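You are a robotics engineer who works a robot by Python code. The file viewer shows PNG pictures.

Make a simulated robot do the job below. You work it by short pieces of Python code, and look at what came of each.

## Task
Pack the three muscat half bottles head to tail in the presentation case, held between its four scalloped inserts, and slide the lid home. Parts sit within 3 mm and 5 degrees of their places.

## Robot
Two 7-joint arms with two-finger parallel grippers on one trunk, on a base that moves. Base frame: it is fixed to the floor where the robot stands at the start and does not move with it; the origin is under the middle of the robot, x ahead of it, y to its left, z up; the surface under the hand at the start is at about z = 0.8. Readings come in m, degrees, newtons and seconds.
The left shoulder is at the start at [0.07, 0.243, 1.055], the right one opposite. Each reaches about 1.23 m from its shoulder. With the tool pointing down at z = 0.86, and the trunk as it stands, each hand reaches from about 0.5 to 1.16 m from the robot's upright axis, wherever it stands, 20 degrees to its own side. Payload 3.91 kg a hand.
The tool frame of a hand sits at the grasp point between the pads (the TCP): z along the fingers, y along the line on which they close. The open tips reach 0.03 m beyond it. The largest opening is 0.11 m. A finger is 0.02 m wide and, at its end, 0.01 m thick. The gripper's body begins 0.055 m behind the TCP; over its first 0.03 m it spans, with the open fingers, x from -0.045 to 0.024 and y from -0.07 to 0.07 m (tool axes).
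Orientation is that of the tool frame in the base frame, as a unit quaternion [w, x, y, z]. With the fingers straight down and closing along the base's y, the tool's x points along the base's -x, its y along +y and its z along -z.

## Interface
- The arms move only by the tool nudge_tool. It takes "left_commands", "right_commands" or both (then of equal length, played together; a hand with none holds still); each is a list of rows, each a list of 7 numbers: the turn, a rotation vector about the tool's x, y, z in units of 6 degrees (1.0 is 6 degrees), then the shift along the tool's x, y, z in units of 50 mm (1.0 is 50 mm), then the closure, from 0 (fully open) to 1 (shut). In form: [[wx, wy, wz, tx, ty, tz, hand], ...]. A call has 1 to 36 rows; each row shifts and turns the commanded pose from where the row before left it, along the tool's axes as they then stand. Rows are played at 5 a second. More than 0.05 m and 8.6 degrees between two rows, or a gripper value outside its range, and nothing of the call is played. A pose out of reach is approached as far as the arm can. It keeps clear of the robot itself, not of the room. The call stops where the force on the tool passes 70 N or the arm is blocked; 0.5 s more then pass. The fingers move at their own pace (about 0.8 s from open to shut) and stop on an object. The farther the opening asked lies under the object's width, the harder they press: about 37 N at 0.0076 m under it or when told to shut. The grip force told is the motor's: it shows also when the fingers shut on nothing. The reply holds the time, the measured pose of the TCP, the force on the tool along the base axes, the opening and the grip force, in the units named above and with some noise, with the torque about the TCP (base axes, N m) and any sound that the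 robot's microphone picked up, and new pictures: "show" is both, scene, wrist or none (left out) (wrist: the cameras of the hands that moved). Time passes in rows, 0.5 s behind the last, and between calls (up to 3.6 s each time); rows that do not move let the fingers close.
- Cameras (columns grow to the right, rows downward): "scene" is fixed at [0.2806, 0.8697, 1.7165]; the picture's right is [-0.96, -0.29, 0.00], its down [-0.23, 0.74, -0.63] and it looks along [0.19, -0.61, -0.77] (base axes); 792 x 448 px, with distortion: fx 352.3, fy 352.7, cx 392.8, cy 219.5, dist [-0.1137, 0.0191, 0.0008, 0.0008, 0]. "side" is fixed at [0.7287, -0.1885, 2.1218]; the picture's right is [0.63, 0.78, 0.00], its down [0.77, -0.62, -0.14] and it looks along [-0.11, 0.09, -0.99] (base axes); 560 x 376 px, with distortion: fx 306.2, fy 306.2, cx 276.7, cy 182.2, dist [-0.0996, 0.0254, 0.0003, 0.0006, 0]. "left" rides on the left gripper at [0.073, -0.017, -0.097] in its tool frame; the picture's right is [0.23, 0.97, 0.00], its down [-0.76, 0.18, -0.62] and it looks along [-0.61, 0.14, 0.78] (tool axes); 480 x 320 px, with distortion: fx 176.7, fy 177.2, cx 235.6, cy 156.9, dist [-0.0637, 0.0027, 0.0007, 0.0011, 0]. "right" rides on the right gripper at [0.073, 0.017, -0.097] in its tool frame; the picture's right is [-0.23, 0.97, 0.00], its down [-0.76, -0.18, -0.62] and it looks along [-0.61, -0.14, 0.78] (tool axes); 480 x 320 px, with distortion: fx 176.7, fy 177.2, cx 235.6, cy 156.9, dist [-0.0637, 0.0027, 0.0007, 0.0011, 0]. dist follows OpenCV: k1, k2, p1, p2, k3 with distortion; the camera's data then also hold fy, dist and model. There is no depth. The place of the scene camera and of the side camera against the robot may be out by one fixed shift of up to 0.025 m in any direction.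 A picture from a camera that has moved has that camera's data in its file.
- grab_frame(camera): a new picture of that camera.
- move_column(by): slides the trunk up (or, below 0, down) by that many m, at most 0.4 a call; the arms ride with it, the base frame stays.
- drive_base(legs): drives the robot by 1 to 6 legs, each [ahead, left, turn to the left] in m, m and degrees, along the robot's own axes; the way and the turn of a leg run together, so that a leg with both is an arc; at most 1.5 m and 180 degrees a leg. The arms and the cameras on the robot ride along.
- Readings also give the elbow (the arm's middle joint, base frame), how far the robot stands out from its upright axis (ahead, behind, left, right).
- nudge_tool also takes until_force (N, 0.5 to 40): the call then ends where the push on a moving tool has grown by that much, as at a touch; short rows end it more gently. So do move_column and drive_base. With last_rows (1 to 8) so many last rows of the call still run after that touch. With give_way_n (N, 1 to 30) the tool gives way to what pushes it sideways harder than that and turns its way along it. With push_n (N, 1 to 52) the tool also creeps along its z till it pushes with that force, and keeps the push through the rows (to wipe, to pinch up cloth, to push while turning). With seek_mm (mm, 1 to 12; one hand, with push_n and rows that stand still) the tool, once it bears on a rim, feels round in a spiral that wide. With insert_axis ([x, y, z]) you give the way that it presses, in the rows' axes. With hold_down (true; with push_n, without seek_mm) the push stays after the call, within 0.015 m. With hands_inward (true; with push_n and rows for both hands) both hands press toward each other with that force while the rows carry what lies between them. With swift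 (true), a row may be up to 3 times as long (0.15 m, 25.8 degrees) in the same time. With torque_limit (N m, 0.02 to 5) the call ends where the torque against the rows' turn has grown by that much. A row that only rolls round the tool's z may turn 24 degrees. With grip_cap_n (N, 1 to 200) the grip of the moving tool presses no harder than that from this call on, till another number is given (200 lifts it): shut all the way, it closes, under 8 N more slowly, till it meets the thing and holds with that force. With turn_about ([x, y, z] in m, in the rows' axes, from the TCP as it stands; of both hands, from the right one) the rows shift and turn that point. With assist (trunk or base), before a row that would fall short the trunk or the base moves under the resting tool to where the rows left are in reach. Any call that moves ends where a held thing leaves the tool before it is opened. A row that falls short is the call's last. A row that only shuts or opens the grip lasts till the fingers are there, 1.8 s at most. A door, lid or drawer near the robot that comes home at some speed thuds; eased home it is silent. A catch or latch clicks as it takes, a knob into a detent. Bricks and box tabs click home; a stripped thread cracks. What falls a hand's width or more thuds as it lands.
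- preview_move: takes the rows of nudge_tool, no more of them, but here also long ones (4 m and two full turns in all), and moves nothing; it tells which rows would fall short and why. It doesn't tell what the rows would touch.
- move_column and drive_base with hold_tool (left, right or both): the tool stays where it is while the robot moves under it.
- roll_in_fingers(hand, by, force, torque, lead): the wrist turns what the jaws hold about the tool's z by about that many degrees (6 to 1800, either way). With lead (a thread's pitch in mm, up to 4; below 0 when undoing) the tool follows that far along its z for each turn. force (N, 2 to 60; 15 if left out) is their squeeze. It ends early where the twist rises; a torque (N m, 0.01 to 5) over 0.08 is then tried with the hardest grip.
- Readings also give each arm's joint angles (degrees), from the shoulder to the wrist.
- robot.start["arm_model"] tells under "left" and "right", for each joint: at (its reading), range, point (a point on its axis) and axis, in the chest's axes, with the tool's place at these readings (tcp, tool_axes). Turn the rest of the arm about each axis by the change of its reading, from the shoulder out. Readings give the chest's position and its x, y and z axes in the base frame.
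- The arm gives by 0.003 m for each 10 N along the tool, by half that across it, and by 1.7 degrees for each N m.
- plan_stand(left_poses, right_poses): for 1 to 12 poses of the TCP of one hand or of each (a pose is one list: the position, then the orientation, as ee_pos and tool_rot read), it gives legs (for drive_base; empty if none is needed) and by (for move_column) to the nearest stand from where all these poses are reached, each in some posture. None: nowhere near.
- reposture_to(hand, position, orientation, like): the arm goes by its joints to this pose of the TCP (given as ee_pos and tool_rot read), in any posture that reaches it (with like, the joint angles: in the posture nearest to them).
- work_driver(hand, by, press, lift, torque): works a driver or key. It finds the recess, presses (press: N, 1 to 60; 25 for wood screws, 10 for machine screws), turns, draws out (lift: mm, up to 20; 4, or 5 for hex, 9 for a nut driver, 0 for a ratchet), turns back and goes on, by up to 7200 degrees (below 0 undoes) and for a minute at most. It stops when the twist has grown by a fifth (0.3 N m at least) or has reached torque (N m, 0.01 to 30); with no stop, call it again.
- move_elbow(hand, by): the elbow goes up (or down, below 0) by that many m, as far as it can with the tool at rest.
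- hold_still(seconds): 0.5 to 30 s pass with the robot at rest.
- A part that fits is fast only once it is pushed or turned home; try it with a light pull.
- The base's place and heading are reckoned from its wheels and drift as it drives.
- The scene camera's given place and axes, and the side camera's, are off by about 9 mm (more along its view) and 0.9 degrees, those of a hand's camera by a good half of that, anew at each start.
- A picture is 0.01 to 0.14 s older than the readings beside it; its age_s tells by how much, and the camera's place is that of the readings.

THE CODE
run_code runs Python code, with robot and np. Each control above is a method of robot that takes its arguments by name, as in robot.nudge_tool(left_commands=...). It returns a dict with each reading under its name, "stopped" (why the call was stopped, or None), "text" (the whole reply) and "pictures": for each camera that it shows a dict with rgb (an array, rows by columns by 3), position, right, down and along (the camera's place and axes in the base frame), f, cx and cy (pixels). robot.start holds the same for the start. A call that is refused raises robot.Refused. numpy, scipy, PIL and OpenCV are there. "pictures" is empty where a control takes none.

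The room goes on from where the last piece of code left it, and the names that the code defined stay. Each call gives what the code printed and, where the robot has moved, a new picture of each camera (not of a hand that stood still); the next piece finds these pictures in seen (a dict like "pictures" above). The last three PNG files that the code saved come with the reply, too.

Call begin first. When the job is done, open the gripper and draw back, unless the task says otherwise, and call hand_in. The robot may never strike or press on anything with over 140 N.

Request:
begin()

```text
The code runs in /workdir/runs/start0.
clock: 0.0
left_ee_pos: [0.8384, 0.1839, 1.0749]
left_tool_rot: [-0.001, -0.001, 1.0, 0.002]
left_wrist_force: [0.8, -1.0, -0.5]
left_wrist_torque: [0.01, 0.0, 0.0]
left_gripper_width: 0.11
left_gripper_force: 0.0
left_joint angles: [88.2, 35.3, -63.3, 89.8, 87.9, -115.4, 53.7]
left_elbow: [0.5318, 0.5289, 1.0567]
right_ee_pos: [0.6766, -0.419, 1.1169]
right_tool_rot: [0.0, 0.0, 1.0, 0.001]
right_wrist_force: [0.4, 0.0, 0.7]
right_wrist_torque: [-0.03, -0.03, 0.01]
right_gripper_width: 0.1101
right_gripper_force: 0.0
right_joint angles: [-21.2, 128.7, 28.3, 108.0, 124.5, -80.7, 31.9]
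right_elbow: [0.2273, -0.6523, 1.3672]
trunk travel left (down, up): [-0.5, 0.44]
robot x, y, heading: [0.0024, -0.0019, -0.2]
stands out: [0.904, 0.27, 0.624, 0.756]
chest position: [0.0099, -0.0015, 1.0557]
chest axes: [[1.0, 0.0, -0.0092], [0.0, 1.0, 0.0014], [0.0092, -0.0014, 1.0]]
at 0 s; pictures: scene, right, left, side
```

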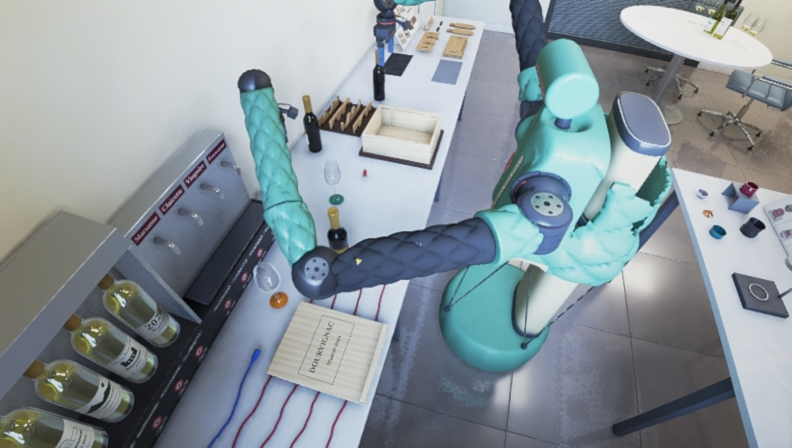

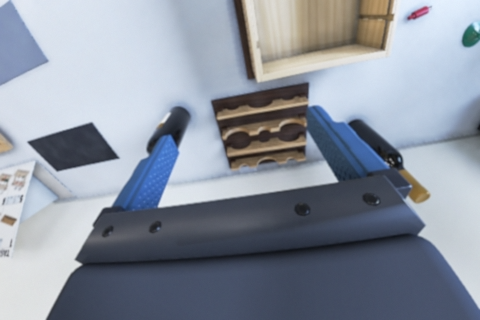

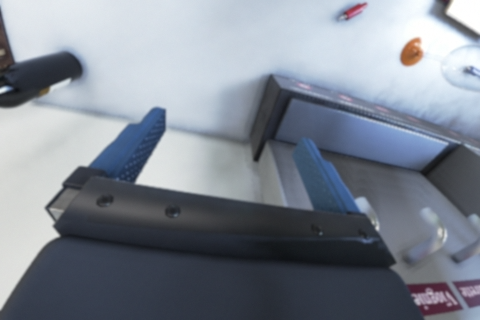

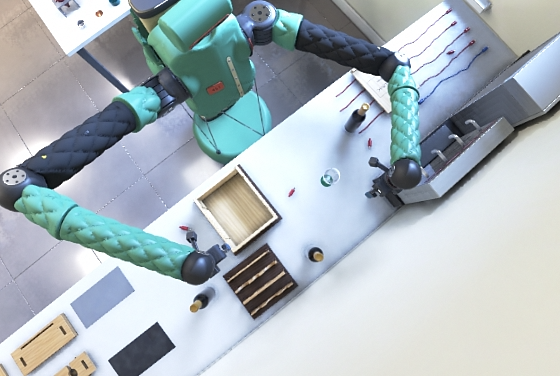

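```python
from PIL import Image
import cv2, json
print(robot.start.keys())
for k,v in robot.start['pictures'].items():
    print(k,{a:(b if a!='rgb' else b.shape) for a,b in v.items()})
print(robot.start['arm_model'])
def up(img,box,s,name):
    im=Image.fromarray(img).crop(box)
    im=im.resize((im.width*s,im.height*s),Image.BICUBIC); im.save(name)
P=robot.start['pictures']
up(P['scene']['rgb'],(270,0,510,200),5,'a.png')
up(P['side']['rgb'],(160,130,380,340),5,'b.png')
up(P['scene']['rgb'],(230,180,430,420),4,'c.png')
```

```text
dict_keys(['stopped', 'text', 'clock', 'left_ee_pos', 'left_tool_rot', 'left_wrist_force', 'left_wrist_torque', 'left_gripper_width', 'left_gripper_force', 'left_joint angles', 'left_elbow', 'right_ee_pos', 'right_tool_rot', 'right_wrist_force', 'right_wrist_torque', 'right_gripper_width', 'right_gripper_force', 'right_joint angles', 'right_elbow', 'trunk travel left (down, up)', 'robot x, y, heading', 'stands out', 'chest position', 'chest axes', 'pictures', 'arm_model'])
scene {'position': array([0.2806, 0.8697, 1.7165]), 'right': array([-0.9557, -0.2942,  0.    ]), 'down': array([-0.2276,  0.7393, -0.6337]), 'along': array([ 0.1864, -0.6057, -0.7736]), 'f': 352.3, 'cx': 392.8, 'cy': 219.5, 'fy': 352.7, 'dist': array([-0.1137,  0.0191,  0.0008,  0.0008,  0.    ]), 'model': 'radial', 'age_s': 0.103, 'rgb': (448, 792, 3)}
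right {'position': array([ 0.6063, -0.4005,  1.2146]), 'right': array([2.276e-01, 9.737e-01, 9.000e-04]), 'down': array([ 0.7623, -0.1787,  0.6221]), 'along': array([ 0.6059, -0.1409, -0.783 ]), 'f': 176.7, 'cx': 235.6, 'cy': 156.9, 'fy': 177.2, 'dist': array([-0.0637,  0.0027,  0.0007,  0.0011,  0.    ]), 'model': 'radial', 'age_s': 0.121, 'rgb': (320, 480, 3)}
left {'position': array([0.7653, 0.1677, 1.1724]), 'right': array([-0.2284,  0.9736,  0.0015]), 'down': array([0.7621, 0.1778, 0.6226]), 'along': array([ 0.6058,  0.1433, -0.7826]), 'f': 176.7, 'cx': 235.6, 'cy': 156.9, 'fy': 177.2, 'dist': array([-0.0637,  0.0027,  0.0007,  0.0011,  0.    ]), 'model': 'radial', 'age_s': 0.119, 'rgb': (320, 480, 3)}
side {'position': array([ 0.7287, -0.1885,  2.1218]), 'right': array([0.6269, 0.7791, 0.    ]), 'down': array([ 0.7717, -0.6208, -0.1383]), 'along': array([-0.1077,  0.0867, -0.9904]), 'f': 306.2, 'cx': 276.7, 'cy': 182.2, 'fy': 306.2, 'dist': array([-0.0996,  0.0254,  0.0003,  0.0006,  0.    ]), 'model': 'radial', 'age_s': 0.092, 'rgb': (376, 560, 3)}
{'left': {'at': [88.22, 35.25, -63.27, 89.81, 87.89, -115.42, 53.67], 'range': [[-66.0, 170.0], [-23.0, 147.0], [-147.0, 147.0], [2.0, 144.0], [-164.0, 164.0], [-115.0, 115.0], [-172.0, 172.0]], 'point': [[0.0603, 0.1573, 0.0011], [0.0603, 0.244, 0.001], [0.1928, 0.3376, -0.0021], [0.5213, 0.529, 0.0072], [0.6359, 0.4344, 0.0767], [0.815, 0.1877, 0.2258], [0.816, 0.1876, 0.1708]], 'axis': [[0.0, -1.0, 0.0014], [0.0218, 0.0014, 0.9998], [-0.8164, -0.5772, 0.0186], [0.2401, -0.3686, -0.8981], [-0.5278, 0.7269, -0.4394], [-0.8054, -0.5927, -0.013], [-0.0171, 0.0014, 0.9999]], 'slides': [False, False, False, False, False, False, False], 'tcp': [0.8183, 0.1874, 0.0358], 'tool_axes': [[-0.9999, -0.0003, -0.0171], [-0.0002, 1.0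, -0.0014], [0.0171, -0.0014, -0.9999]]}, 'right': {'at': [-21.18, 128.7, 28.25, 107.97, 124.46, -80.69, 31.92], 'range': [[-66.0, 170.0], [-23.0, 147.0], [-147.0, 147.0], [2.0, 144.0], [-164.0, 164.0], [-115.0, 115.0], [-172.0, 172.0]], 'point': [[0.0603, -0.1544, 0.0015], [0.0603, -0.241, 0.0016], [0.0961, -0.3675, 0.0967], [0.215, -0.6516, 0.3199], [0.3679, -0.5924, 0.3174], [0.653, -0.4152, 0.2672], [0.654, -0.4152, 0.2122]], 'axis': [[0.0, -1.0, 0.0014], [-0.9357, 0.0005, 0.3527], [0.2205, -0.7796, 0.5862], [-0.2005, 0.5519, 0.8094], [0.84, 0.5221, -0.1479], [0.5292, -0.8484, 0.0106], [0.0176, -0.0016, -0.9998]], 'slides': [False, False, False, False, False, False, False], 'tcp': [0.6564, -0.4155, 0.0772], 'tool_axes': [[-0.9998, -0.0007, -0.0176], [-0.0007, 1.0, -0.0016], [0.0176, -0.0016, -0.9998]]}}
at 0 s; pictures: a.png, b.png, c.png
```

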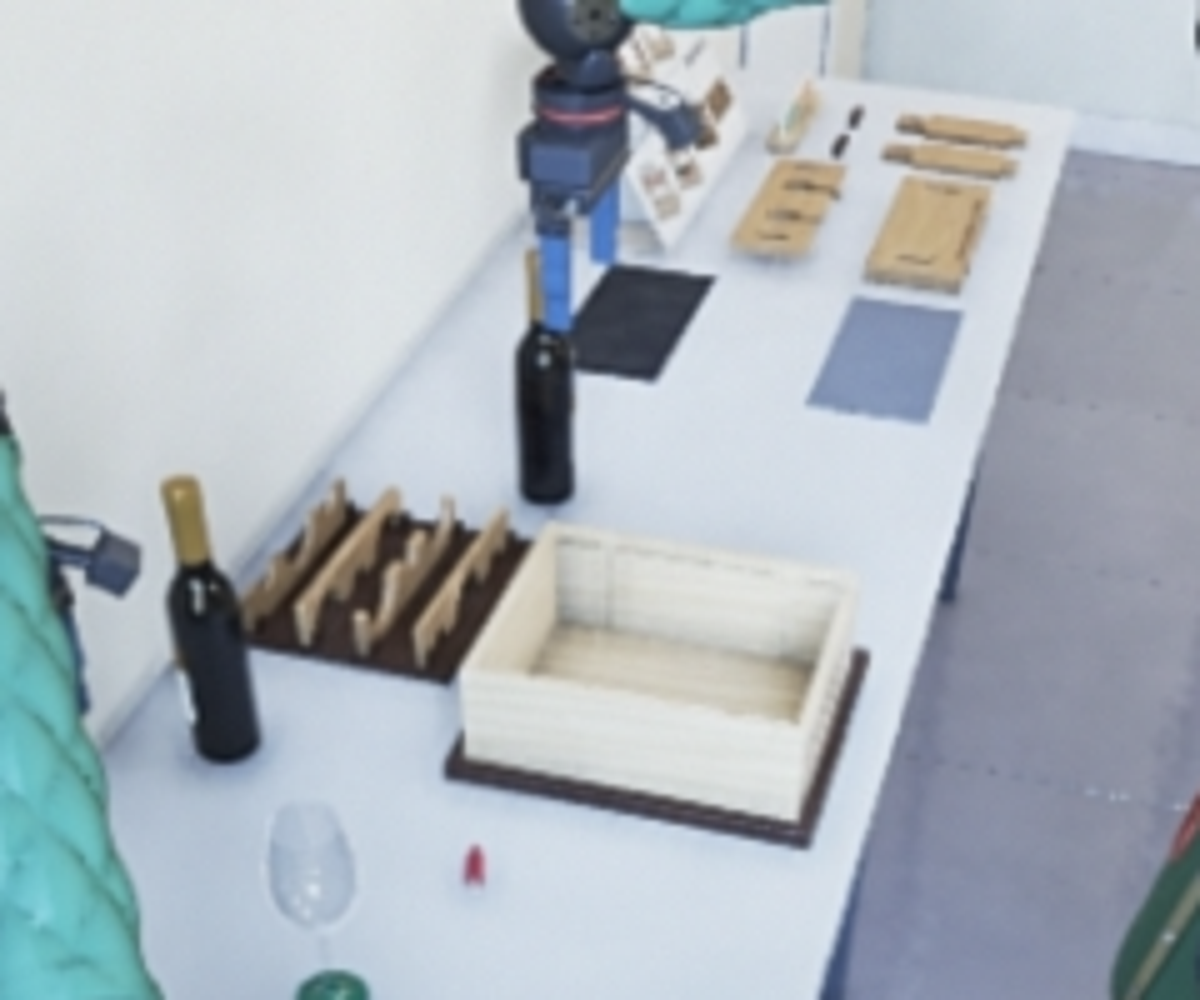

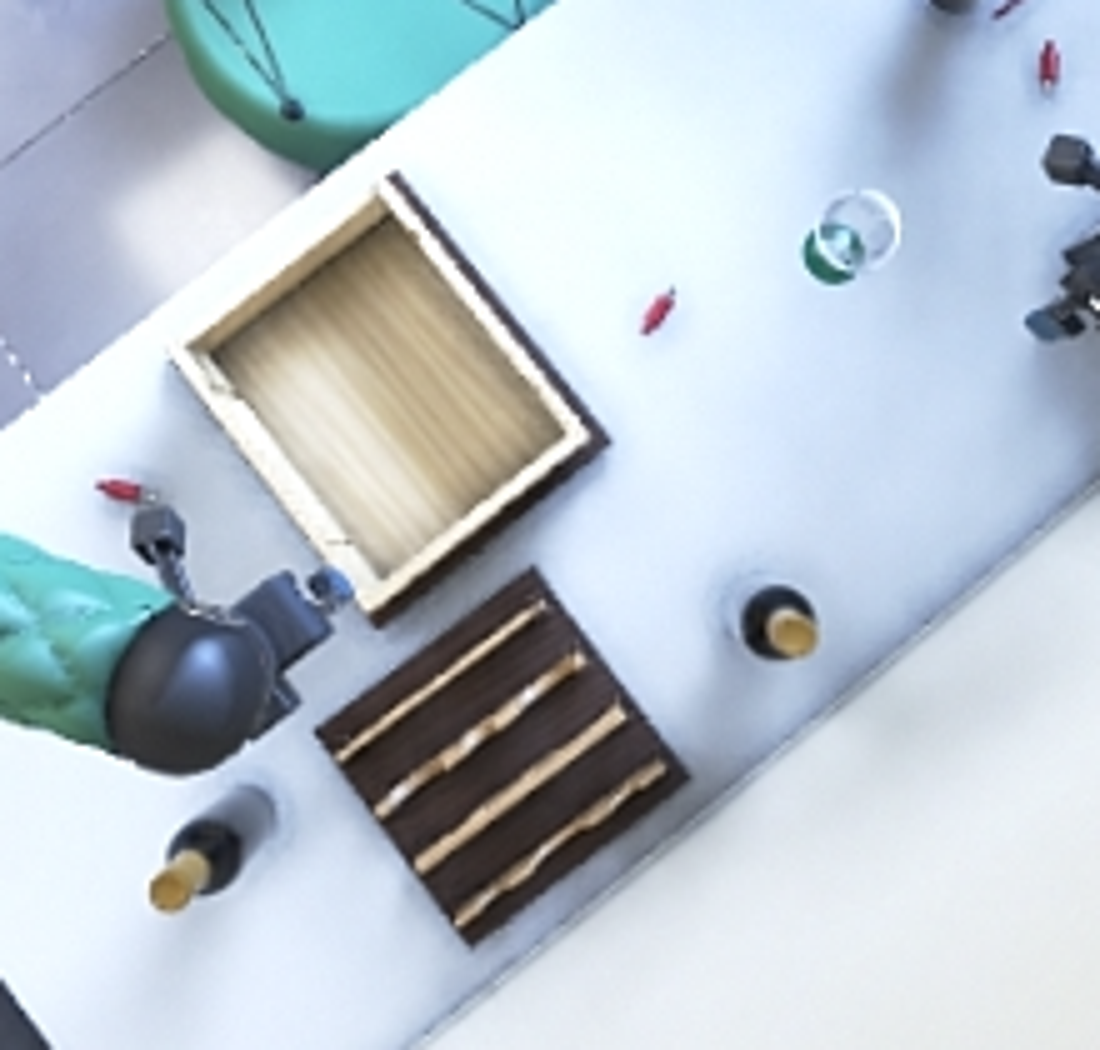

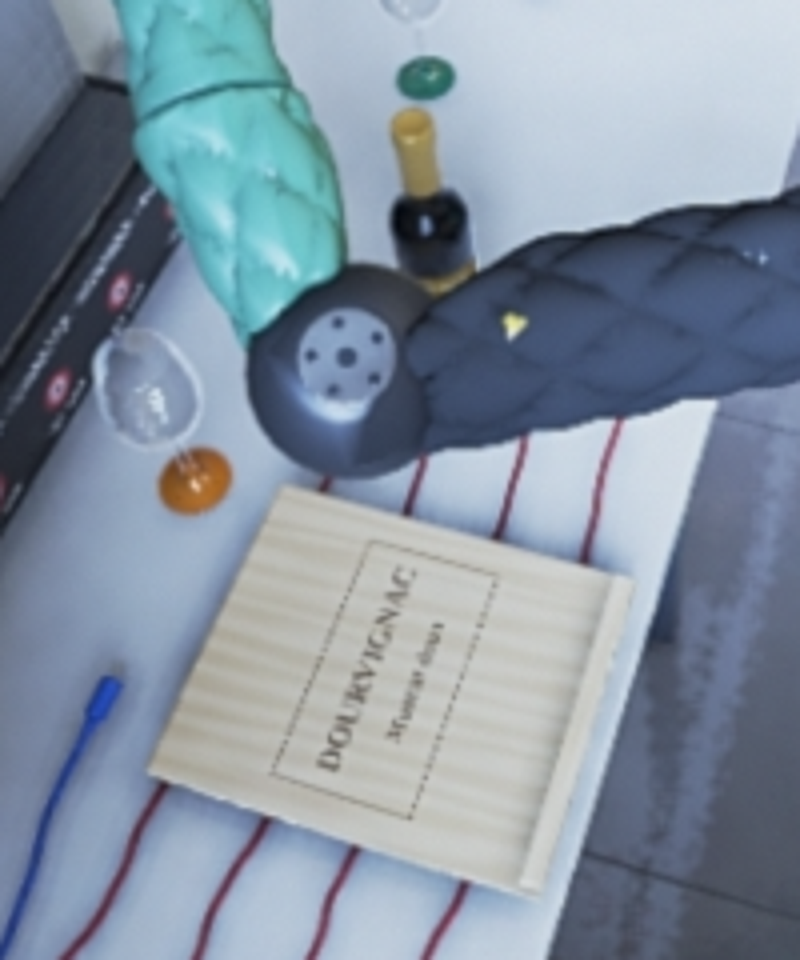

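```python
from scipy.spatial.transform import Rotation as Rot
np.set_printoptions(precision=4,suppress=True,linewidth=160)
def Kof(c): return np.array([[c['f'],0,c['cx']],[0,c.get('fy',c['f']),c['cy']],[0,0,1.]])
def Rof(c): return np.stack([c['right'],c['down'],c['along']],1)
def ray(c,uv):
    p=cv2.undistortPointsIter(np.array([[uv]],float),Kof(c),np.array(c['dist'],float),None,None,(3,50,1e-9))[0,0]
    d=Rof(c)@np.array([p[0],p[1],1.]); return d/np.linalg.norm(d)
def onz(c,uv,z):
    d=ray(c,uv); o=np.array(c['position']); return o+d*(z-o[2])/d[2]
def proj(c,X):
    X=np.atleast_2d(np.array(X,float)); Y=(X-c['position'])@Rof(c)
    return cv2.projectPoints(Y,np.zeros(3),np.zeros(3),Kof(c),np.array(c['dist'],float))[0][:,0]
def tri(obs):
    A=np.zeros((3,3));b=np.zeros(3)
    for c,uv in obs:
        d=ray(c,uv);M=np.eye(3)-np.outer(d,d);A+=M;b+=M@c['position']
    X=np.linalg.solve(A,b)
    return X,[np.round(proj(c,X)[0]-uv,1) for c,uv in obs]
S=P['scene'];D=P['side']
def sa(x,y): return (270+(x+.5)/5-.5,(y+.5)/5-.5)
def sb(x,y): return (160+(x+.5)/5-.5,130+(y+.5)/5-.5)
def sc(x,y): return (230+(x+.5)/4-.5,180+(y+.5)/4-.5)
print('bottle A top',tri([(S,sa(181,484)),(D,sb(794,635))]))
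print('bottle B top',tri([(S,sa(535,255)),(D,sb(171,893))]))
print('bottle C top',tri([(S,sc(413,124)),(D,(364,108))]))
print('mat corner near left',tri([(S,sa(808,848)),(D,sb(397,171))]))
print('mat corner far left',tri([(S,sa(445,772)),(D,sb(610,440))]))
print('case top far left',tri([(S,sa(459,672)),(D,sb(590,437))]))
print('case top far right',tri([(S,sa(551,523)),(D,sb(370,612))]))
print('case top near right',tri([(S,sa(857,572)),(D,sb(167,354))]))
print('case top near left',tri([(S,sa(817,727)),(D,sb(385,180))]))
for n,p in dict(r1=(535,566),r2=(690,777),r3=(470,945),r4=(316,733)).items(): print(n,onz(D,sb(*p),0.81))
for p in [(283,486),(634,577),(540,897),(148,772)]: print('lid',onz(S,sc(*p),0.83),onz(S,sc(*p),0.86))
print('glass',onz(D,sb(835,254),0.8),onz(S,sc(426,77),0.8),onz(S,sc(196,481),0.8))
print('table',onz(D,sb(0,430),0.8),onz(D,sb(550,0),0.8),onz(D,sb(1100,480),0.8),onz(D,sb(430,1040),0.8))
up(P['side']['rgb'],(320,0,520,200),5,'a.png')
up(P['right']['rgb'],(180,0,420,200),5,'b.png')
```

```text
bottle A top (array([ 0.9162, -0.1397,  1.0232]), [array([2.5, 0.1]), array([2.4, 1.1])])
bottle B top (array([ 0.7899, -0.5945,  1.0145]), [array([ 3.7, -0.5]), array([4.2, 2.2])])
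bottle C top (array([0.5998, 0.3453, 1.0268]), [array([ 1.8, -0.1]), array([1.1, 0.5])])
mat corner near left (array([ 0.4258, -0.1468,  0.7891]), [array([ 3. , -0.5]), array([2.2, 1.4])])
mat corner far left (array([ 0.7274, -0.1479,  0.788 ]), [array([ 2.7, -0.2]), array([2.2, 1.1])])
case top far left (array([ 0.7153, -0.162 ,  0.8799]), [array([ 2.5, -0.2]), array([2.1, 1.1])])
case top far right (array([ 0.7148, -0.387 ,  0.8764]), [array([ 2.5, -0.3]), array([2.3, 1.3])])
case top near right (array([ 0.4481, -0.3901,  0.88  ]), [array([ 2.6, -0.6]), array([2.3, 1.5])])
case top near left (array([ 0.4403, -0.1648,  0.8883]), [array([ 0.7, -0.1]), array([0.6, 0.4])])
r1 [ 0.7607 -0.269   0.81  ]
r2 [ 0.9785 -0.2775  0.81  ]
r3 [ 0.9711 -0.5067  0.81  ]
r4 [ 0.7545 -0.4997  0.81  ]
lid [0.653  0.5295 0.83  ] [0.6404 0.541  0.86  ]
lid [0.4015 0.519  0.83  ] [0.3974 0.5309 0.86  ]
lid [0.3941 0.7247 0.83  ] [0.3902 0.7296 0.86  ]
lid [0.6485 0.7329 0.83  ] [0.636  0.7376 0.86  ]
glass [0.7155 0.1022 0.8   ] [0.7213 0.121  0.8   ] [0.7278 0.5341 0.8   ]
table [ 0.3792 -0.563   0.8   ] [0.3796 0.0516 0.8   ] [1.0118 0.1552 0.8   ] [ 1.0134 -0.5842  0.8   ]
at 0 s; pictures: a.png, b.png
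```

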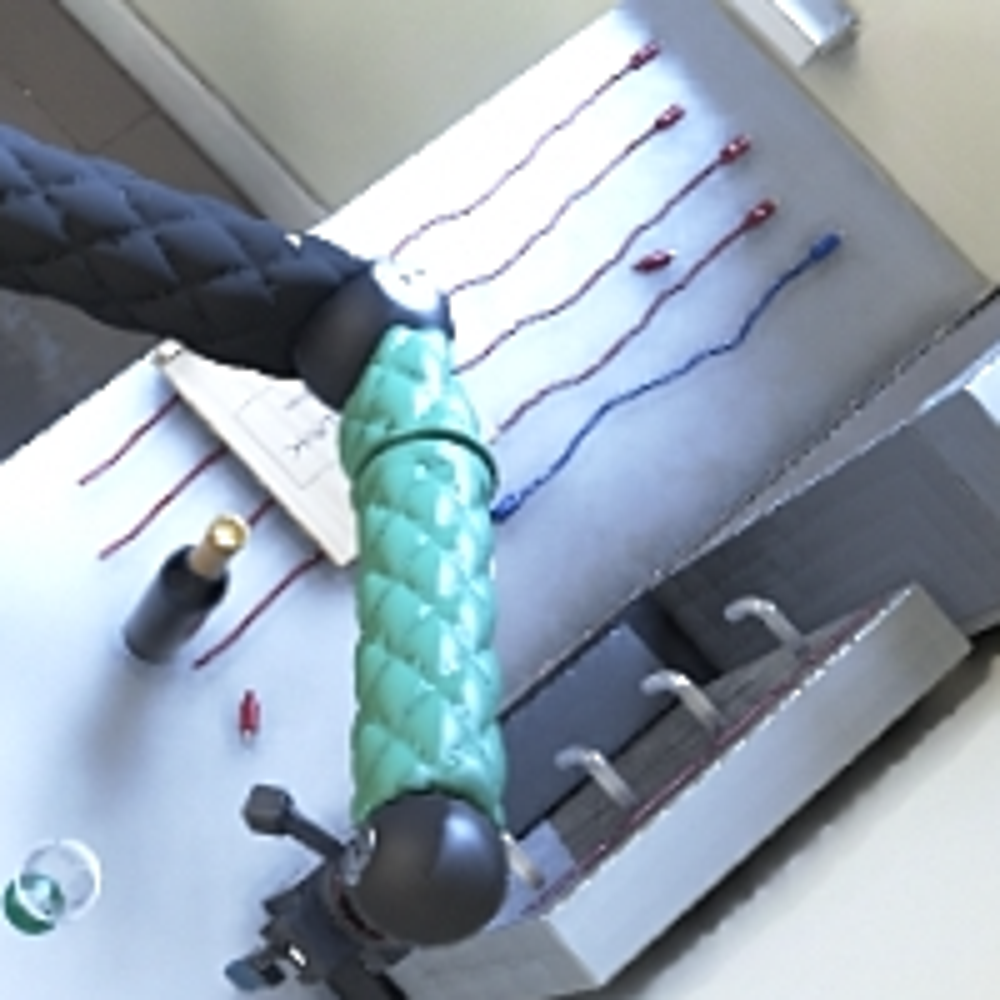

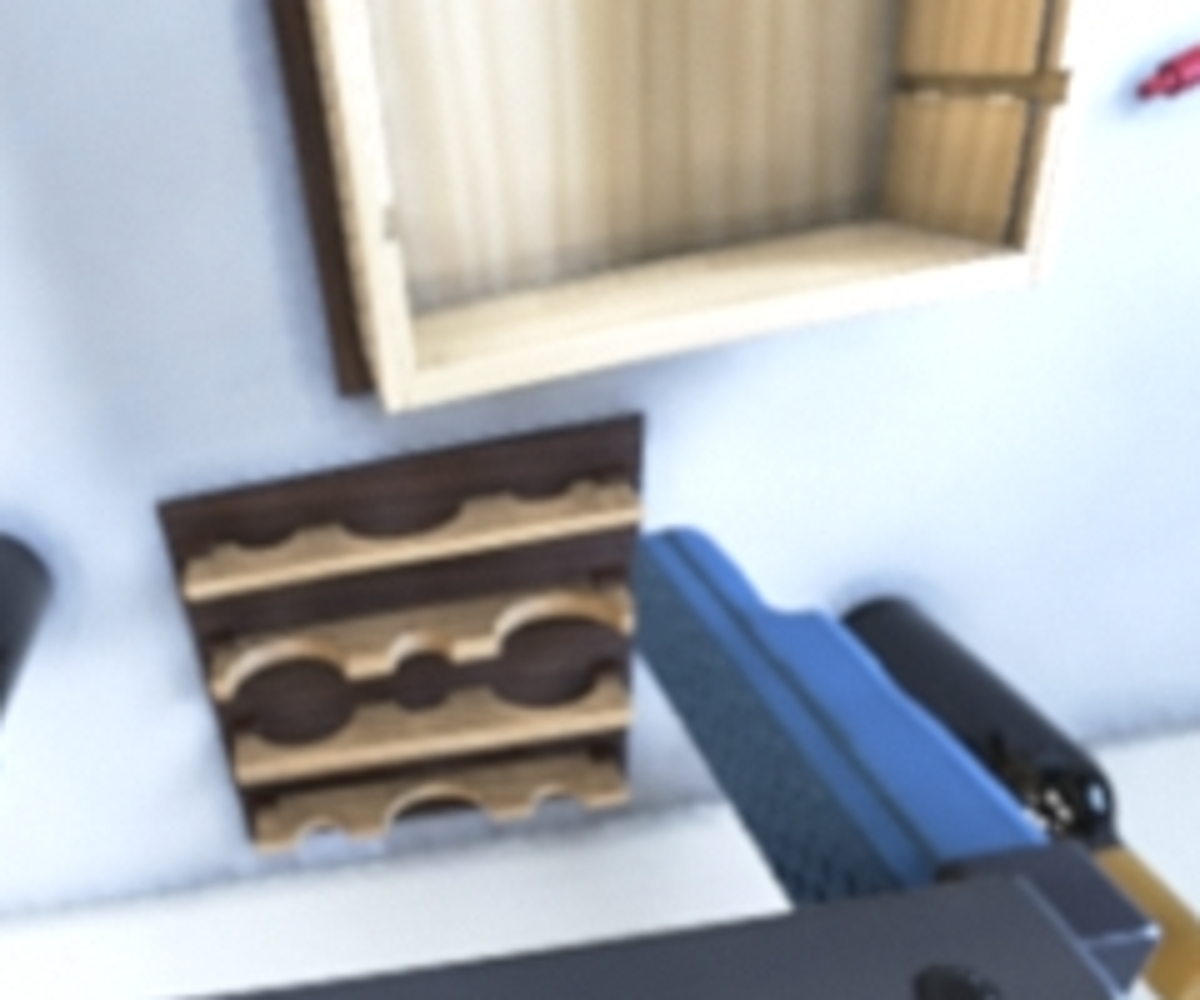

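```python
import time
ST={'r':robot.start}
GR={'left':0.0,'right':0.0}
def q2R(q): return Rot.from_quat([q[1],q[2],q[3],q[0]]).as_matrix()
def R2q(R):
    q=Rot.from_matrix(R).as_quat(); return [q[3],q[0],q[1],q[2]]
def pose(h,r=None):
    r=r or ST['r']; return np.array(r[h+'_ee_pos'],float),q2R(r[h+'_tool_rot'])
def Rz(a): return Rot.from_euler('z',a,degrees=True).as_matrix()
def Ry(a): return Rot.from_euler('y',a,degrees=True).as_matrix()
def Rx(a): return Rot.from_euler('x',a,degrees=True).as_matrix()
DOWN=np.diag([-1.,1,-1])
def mkrows(p0,R0,wps,g,step=0.03,ang=6.0):
    rows=[];p=p0.copy();R=R0.copy()
    for (p1,R1) in wps:
        p1=np.array(p1,float); R1=R if R1 is None else R1
        rv=Rot.from_matrix(R.T@R1).as_rotvec()
        n=max(1,int(np.ceil(max(np.linalg.norm(p1-p)/step,np.degrees(np.linalg.norm(rv))/ang)-1e-6)))
        dp=(p1-p)/n; dR=Rot.from_rotvec(rv/n).as_matrix()
        for i in range(n):
            rows.append([*(np.degrees(rv/n)/6),*((R.T@dp)/0.05),g]); R=R@dR; p=p+dp
    return [[float(x) for x in r] for r in rows]
def brief(r,h):
    p,R=pose(h,r)
    print(f"[{r['clock']:.0f}s] {h} p={p} z={R[:,2].round(3)} y={R[:,1].round(3)} F={r[h+'_wrist_force']} T={r[h+'_wrist_torque']} w={r[h+'_gripper_width']} gf={r[h+'_gripper_force']} stop={r['stopped']}")
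def nud(h,rows,quiet=False,**kw):
    r=None
    for i in range(0,len(rows),36):
        r=robot.nudge_tool(**{h+'_commands':rows[i:i+36]},**kw); ST['r']=r
        if r['stopped']: break
    if not quiet: brief(r,h)
    return r
def go(h,wps,step=0.03,ang=6.0,quiet=False,**kw):
    p,R=pose(h); return nud(h,mkrows(p,R,wps,GR[h],step,ang),quiet,**kw)
def prev(h,wps,step=0.05,ang=8.5):
    p,R=pose(h); rows=mkrows(p,R,wps,GR[h],step,ang)
    if len(rows)>36: rows=mkrows(p,R,wps,GR[h],step*2,ang*2)
    r=robot.preview_move(**{h+'_commands':rows}); print(len(rows),r['text']); return r
VIEWS={}
def snap(cam,name=None):
    r=robot.grab_frame(camera=cam); c=r['pictures'][cam]
    if cam in('left','right'):
        rr=r if (cam+'_ee_pos') in r else ST['r']
        c['tp'],c['tR']=pose(cam,rr); c['hand']=cam
    if name: VIEWS[name]=c
    return c
r=go('right',[((0.60,-0.30,1.12),DOWN),((0.50,-0.28,1.08),DOWN)])
print(r['text'])
r=robot.grab_frame(camera='right');print(r.keys(),r['text'])
c=snap('right','v0'); up(c['rgb'],(0,0,480,320),3,'a.png')
```

```text
[3s] right p=[ 0.4996 -0.2787  1.0835] z=[-0.002  0.002 -1.   ] y=[0.    1.    0.002] F=[-0.1, -0.3, -0.4] T=[0.03, 0.04, -0.01] w=0.1101 gf=0.1 stop=None
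clock: 3.1
left_ee_pos: [0.8381, 0.1841, 1.0751]
left_tool_rot: [-0.001, -0.001, 1.0, 0.002]
left_wrist_force: [0.5, -0.7, 0.3]
left_wrist_torque: [0.04, 0.03, -0.01]
left_gripper_width: 0.11
left_gripper_force: 0.1
left_joint angles: [88.2, 35.2, -63.3, 89.7, 87.9, -115.5, 53.6]
left_elbow: [0.5364, 0.526, 1.0542]
right_ee_pos: [0.4996, -0.2787, 1.0835]
right_tool_rot: [-0.001, 0.0, 1.0, 0.001]
right_wrist_force: [-0.1, -0.3, -0.4]
right_wrist_torque: [0.03, 0.04, -0.01]
right_gripper_width: 0.1101
right_gripper_force: 0.1
right_joint angles: [-11.6, 129.8, 29.8, 134.0, 127.8, -72.7, 52.9]
right_elbow: [0.1723, -0.6415, 1.3994]
right joints allow a turn about the tool's z of: [130.0, -240.0]
trunk travel left (down, up): [-0.5, 0.44]
robot x, y, heading: [0.0024, -0.0019, -0.2]
stands out: [0.904, 0.27, 0.624, 0.743]
chest position: [0.0086, 0.0003, 1.0548]
chest axes: [[1.0, 0.0, -0.0082], [0.0, 1.0, 0.0008], [0.0082, -0.0008, 1.0]]
dict_keys(['stopped', 'text', 'taken', 'pictures']) taken
at 3 s; pictures: scene, right, side, a.png
```

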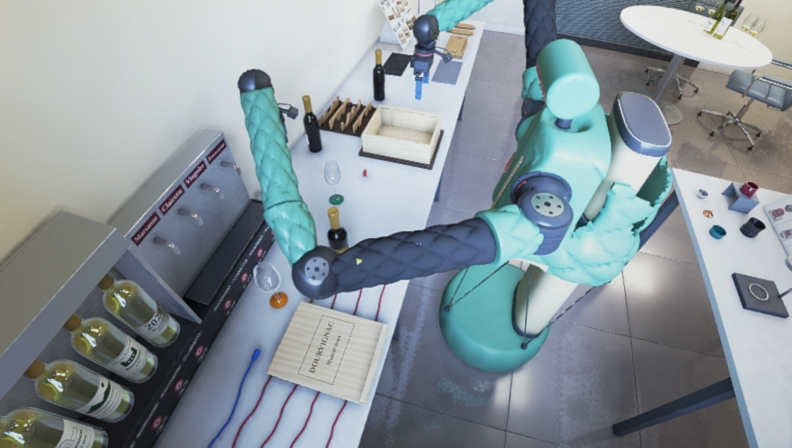

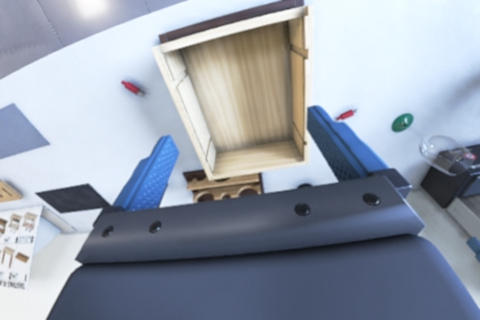

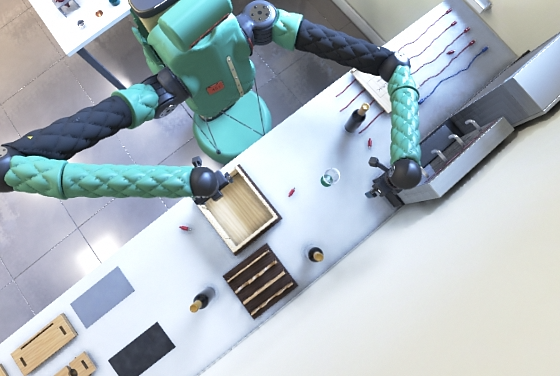

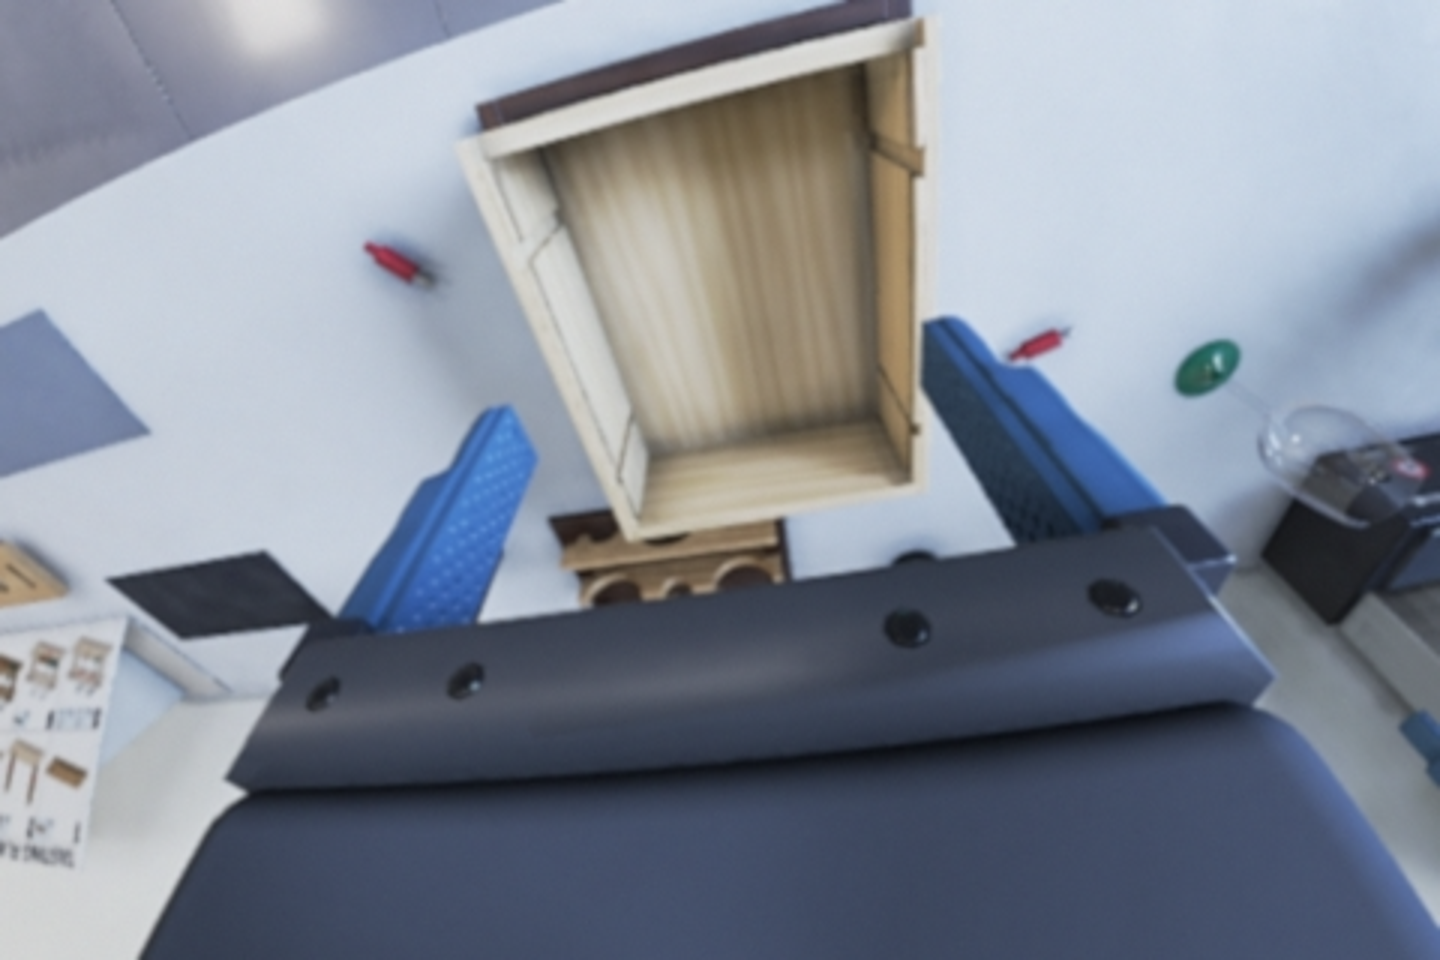

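```python
def still(h,n=2,quiet=True):
    return nud(h,[[0,0,0,0,0,0,GR[h]]]*n,quiet)
def snapm(cam,name=None,n=4):
    cs=[snap(cam) for i in range(n)]
    c=dict(cs[-1]); c['rgb']=np.clip(np.mean([x['rgb'].astype(float) for x in cs],0)+.5,0,255).astype(np.uint8)
    c['position']=np.mean([x['position'] for x in cs],0)
    if name: VIEWS[name]=c
    return c
r=still('right',quiet=False)
c=snapm('right','v0');print(c['position'],c['tp'],c['tR'].T@(c['position']-c['tp']))
go('right',[((0.56,-0.28,0.98),DOWN)]); still('right',quiet=False)
c=snapm('right','v1');print(c['position'],c['tp'],c['tR'].T@(c['position']-c['tp'])); up(c['rgb'],(0,0,480,240),3,'a.png')
go('right',[((0.66,-0.28,0.98),DOWN)]); still('right',quiet=False)
c=snapm('right','v2'); up(c['rgb'],(0,0,480,240),3,'b.png')
go('right',[((0.60,-0.26,1.02),Rz(90)@DOWN)]); still('right',quiet=False)
c=snapm('right','v3'); up(c['rgb'],(0,0,480,240),3,'c.png')
```

```text
[4s] right p=[ 0.4998 -0.2788  1.0834] z=[-0.002  0.002 -1.   ] y=[0.    1.    0.002] F=[0.2, 0.2, 0.3] T=[0.0, -0.01, -0.02] w=0.1101 gf=0.1 stop=None
[ 0.4269 -0.2612  1.1811] [ 0.4998 -0.2788  1.0834] [ 0.0731  0.0178 -0.0975]
[5s] right p=[ 0.5612 -0.2804  0.9782] z=[ 0.004 -0.004 -1.   ] y=[-0.002  1.    -0.004] F=[-0.2, 0.4, 0.0] T=[-0.03, 0.0, 0.01] w=0.1101 gf=0.0 stop=None
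[6s] right p=[ 0.561  -0.2805  0.9783] z=[ 0.004 -0.004 -1.   ] y=[ 0.     1.    -0.004] F=[0.0, 0.1, -0.2] T=[0.03, -0.01, 0.01] w=0.1101 gf=0.1 stop=None
[ 0.4876 -0.263   1.0766] [ 0.561  -0.2805  0.9783] [ 0.073   0.0171 -0.0987]
[7s] right p=[ 0.6592 -0.2797  0.9798] z=[-0.002 -0.004 -1.   ] y=[-0.     1.    -0.004] F=[0.5, 0.2, -0.3] T=[0.01, -0.01, 0.01] w=0.1101 gf=0.0 stop=None
[8s] right p=[ 0.6594 -0.2795  0.9795] z=[-0.002 -0.004 -1.   ] y=[-0.     1.    -0.004] F=[0.2, -0.5, -0.3] T=[-0.01, 0.02, 0.0] w=0.1101 gf=0.1 stop=None
[12s] right p=[ 0.601  -0.2621  1.0212] z=[-0.001  0.004 -1.   ] y=[-1.    -0.     0.001] F=[0.4, -1.0, -0.6] T=[0.03, 0.02, -0.04] w=0.1101 gf=0.2 stop=None
[13s] right p=[ 0.6007 -0.2616  1.0216] z=[-0.001  0.004 -1.   ] y=[-1.     0.003  0.001] F=[-0.1, -0.7, 0.8] T=[-0.02, -0.02, -0.01] w=0.1101 gf=0.0 stop=None
at 13 s; pictures: scene, right, side, a.png, b.png, c.png
```

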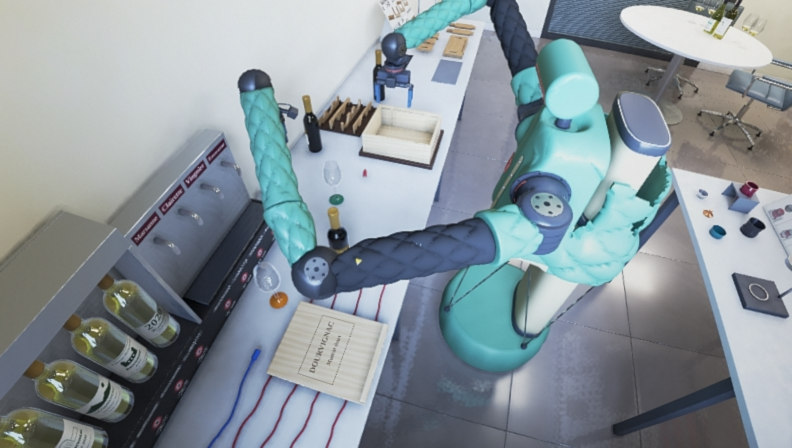

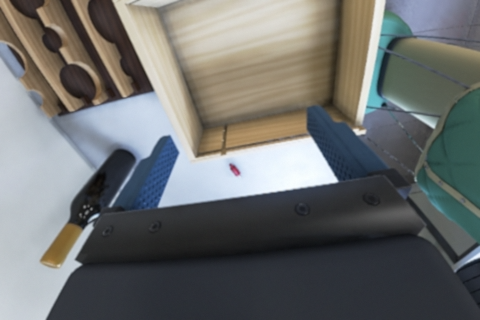

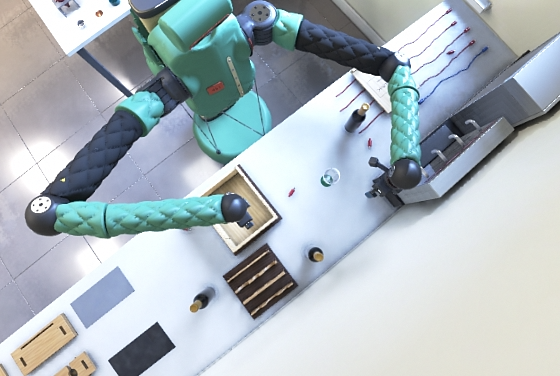

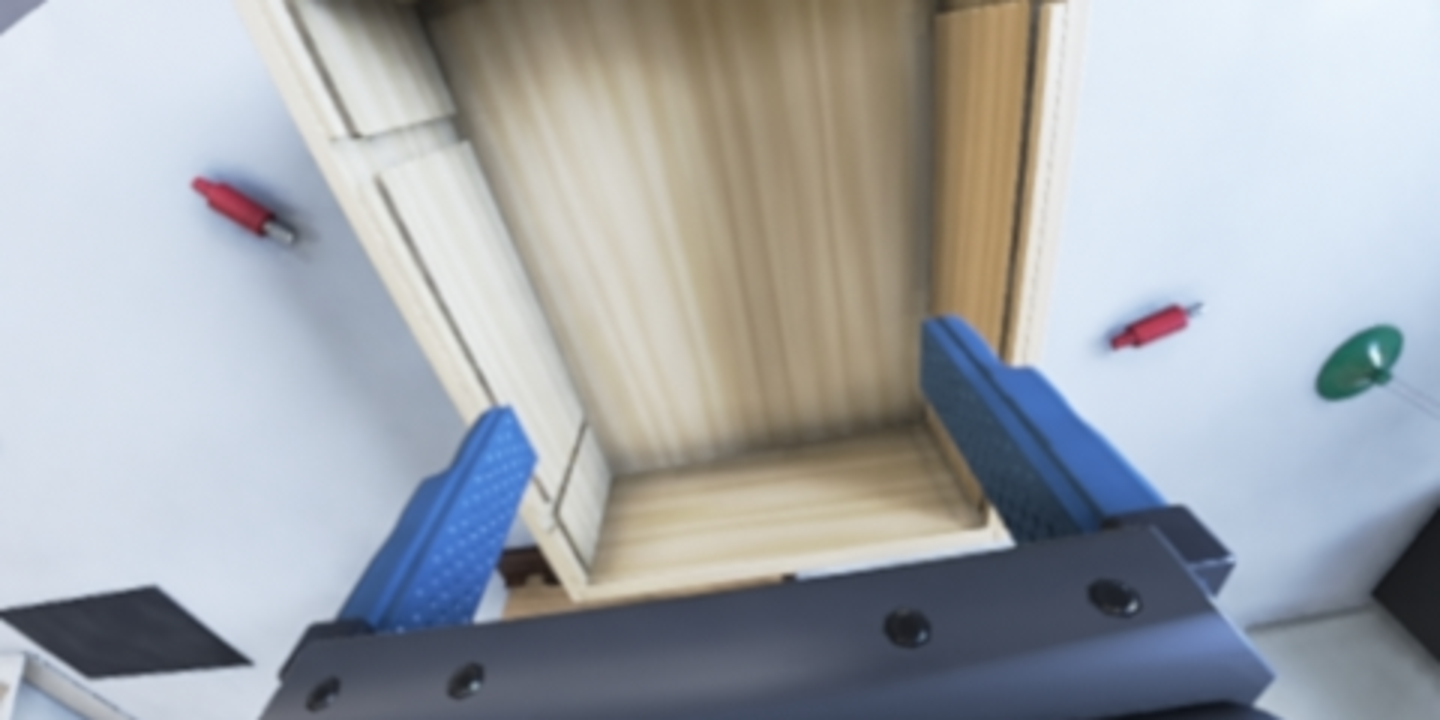

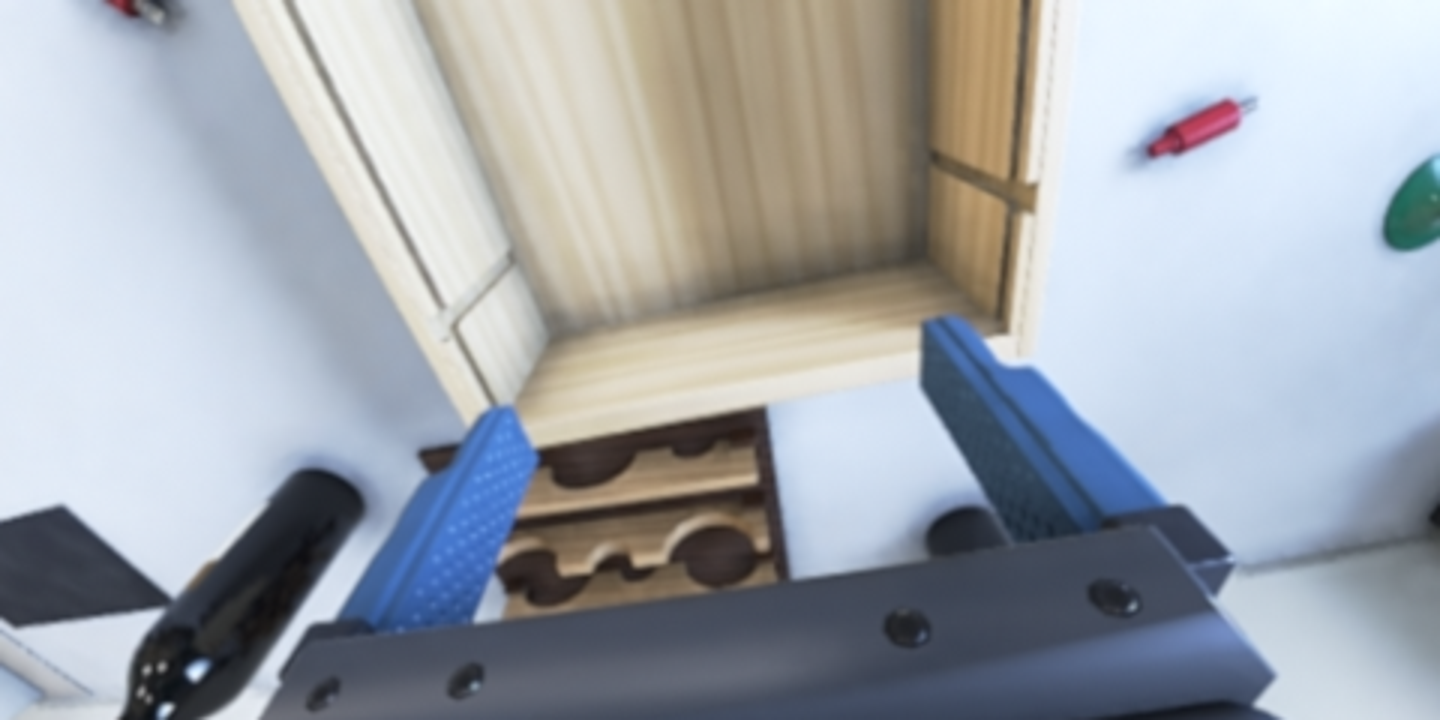

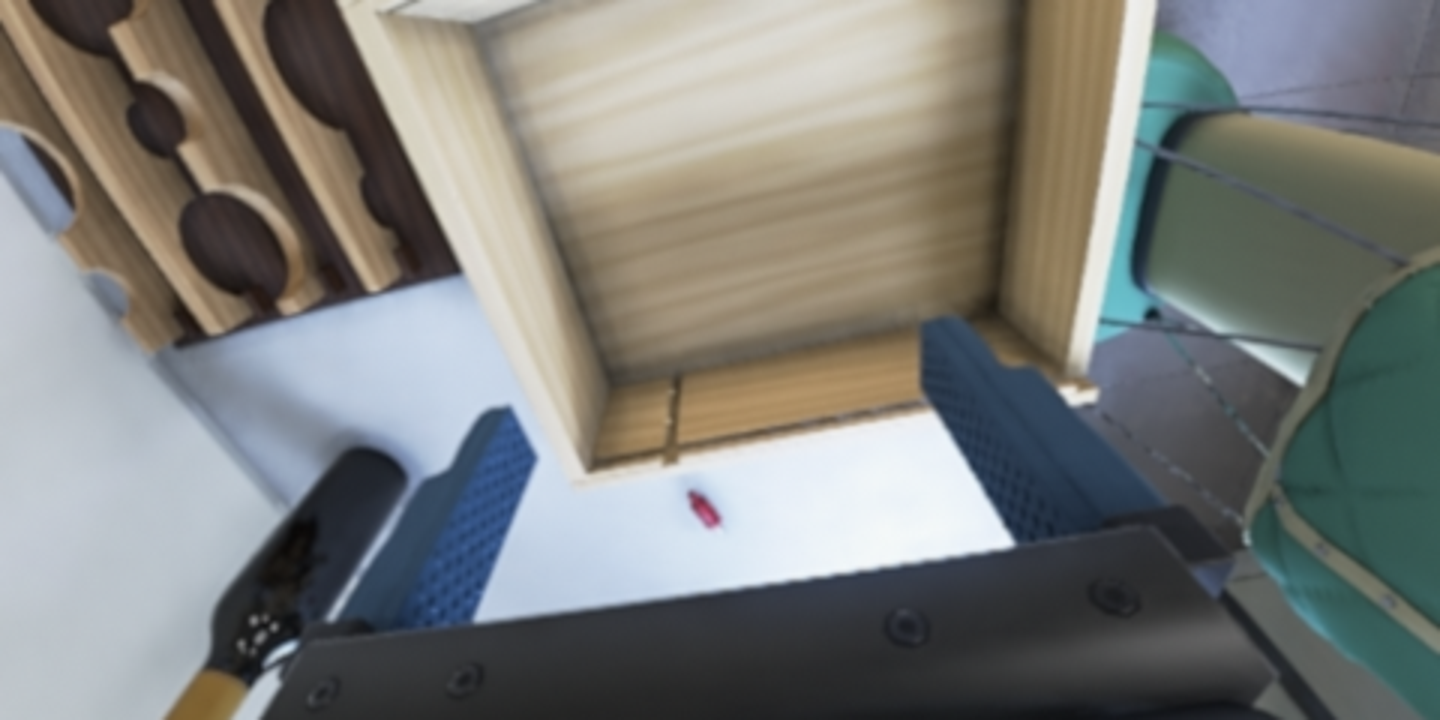

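```python
def view(h,p,R,name,png=None,wps=[]):
    go(h,wps+[(p,R)],quiet=True); still(h,quiet=False)
    c=snapm(h,name)
    if png: up(c['rgb'],(0,0,480,240),3,png)
    return c
view('right',(0.57,-0.20,0.96),Rz(90)@DOWN,'v4','a.png')
view('right',(0.58,-0.33,1.03),Rz(90)@DOWN,'v5','b.png')
view('right',(0.58,-0.30,0.97),Rz(-90)@DOWN,'v6','c.png',wps=[((0.58,-0.28,1.03),DOWN)])
```

```text
[14s] right p=[ 0.5685 -0.198   0.9598] z=[-0.001  0.004 -1.   ] y=[-1.     0.003  0.001] F=[-0.4, -0.3, 0.4] T=[0.02, -0.03, 0.01] w=0.1101 gf=0.0 stop=None
[17s] right p=[ 0.5808 -0.3319  1.0289] z=[ 0. -0. -1.] y=[-1.    -0.008  0.   ] F=[-0.6, -0.5, 0.4] T=[0.01, 0.01, 0.0] w=0.1101 gf=0.1 stop=None
[24s] right p=[ 0.5803 -0.3006  0.9698] z=[ 0.  0. -1.] y=[1. 0. 0.] F=[-0.2, -0.1, 0.8] T=[0.02, 0.02, -0.03] w=0.1101 gf=0.1 stop=None
at 24 s; pictures: scene, right, side, a.png, b.png, c.png
```

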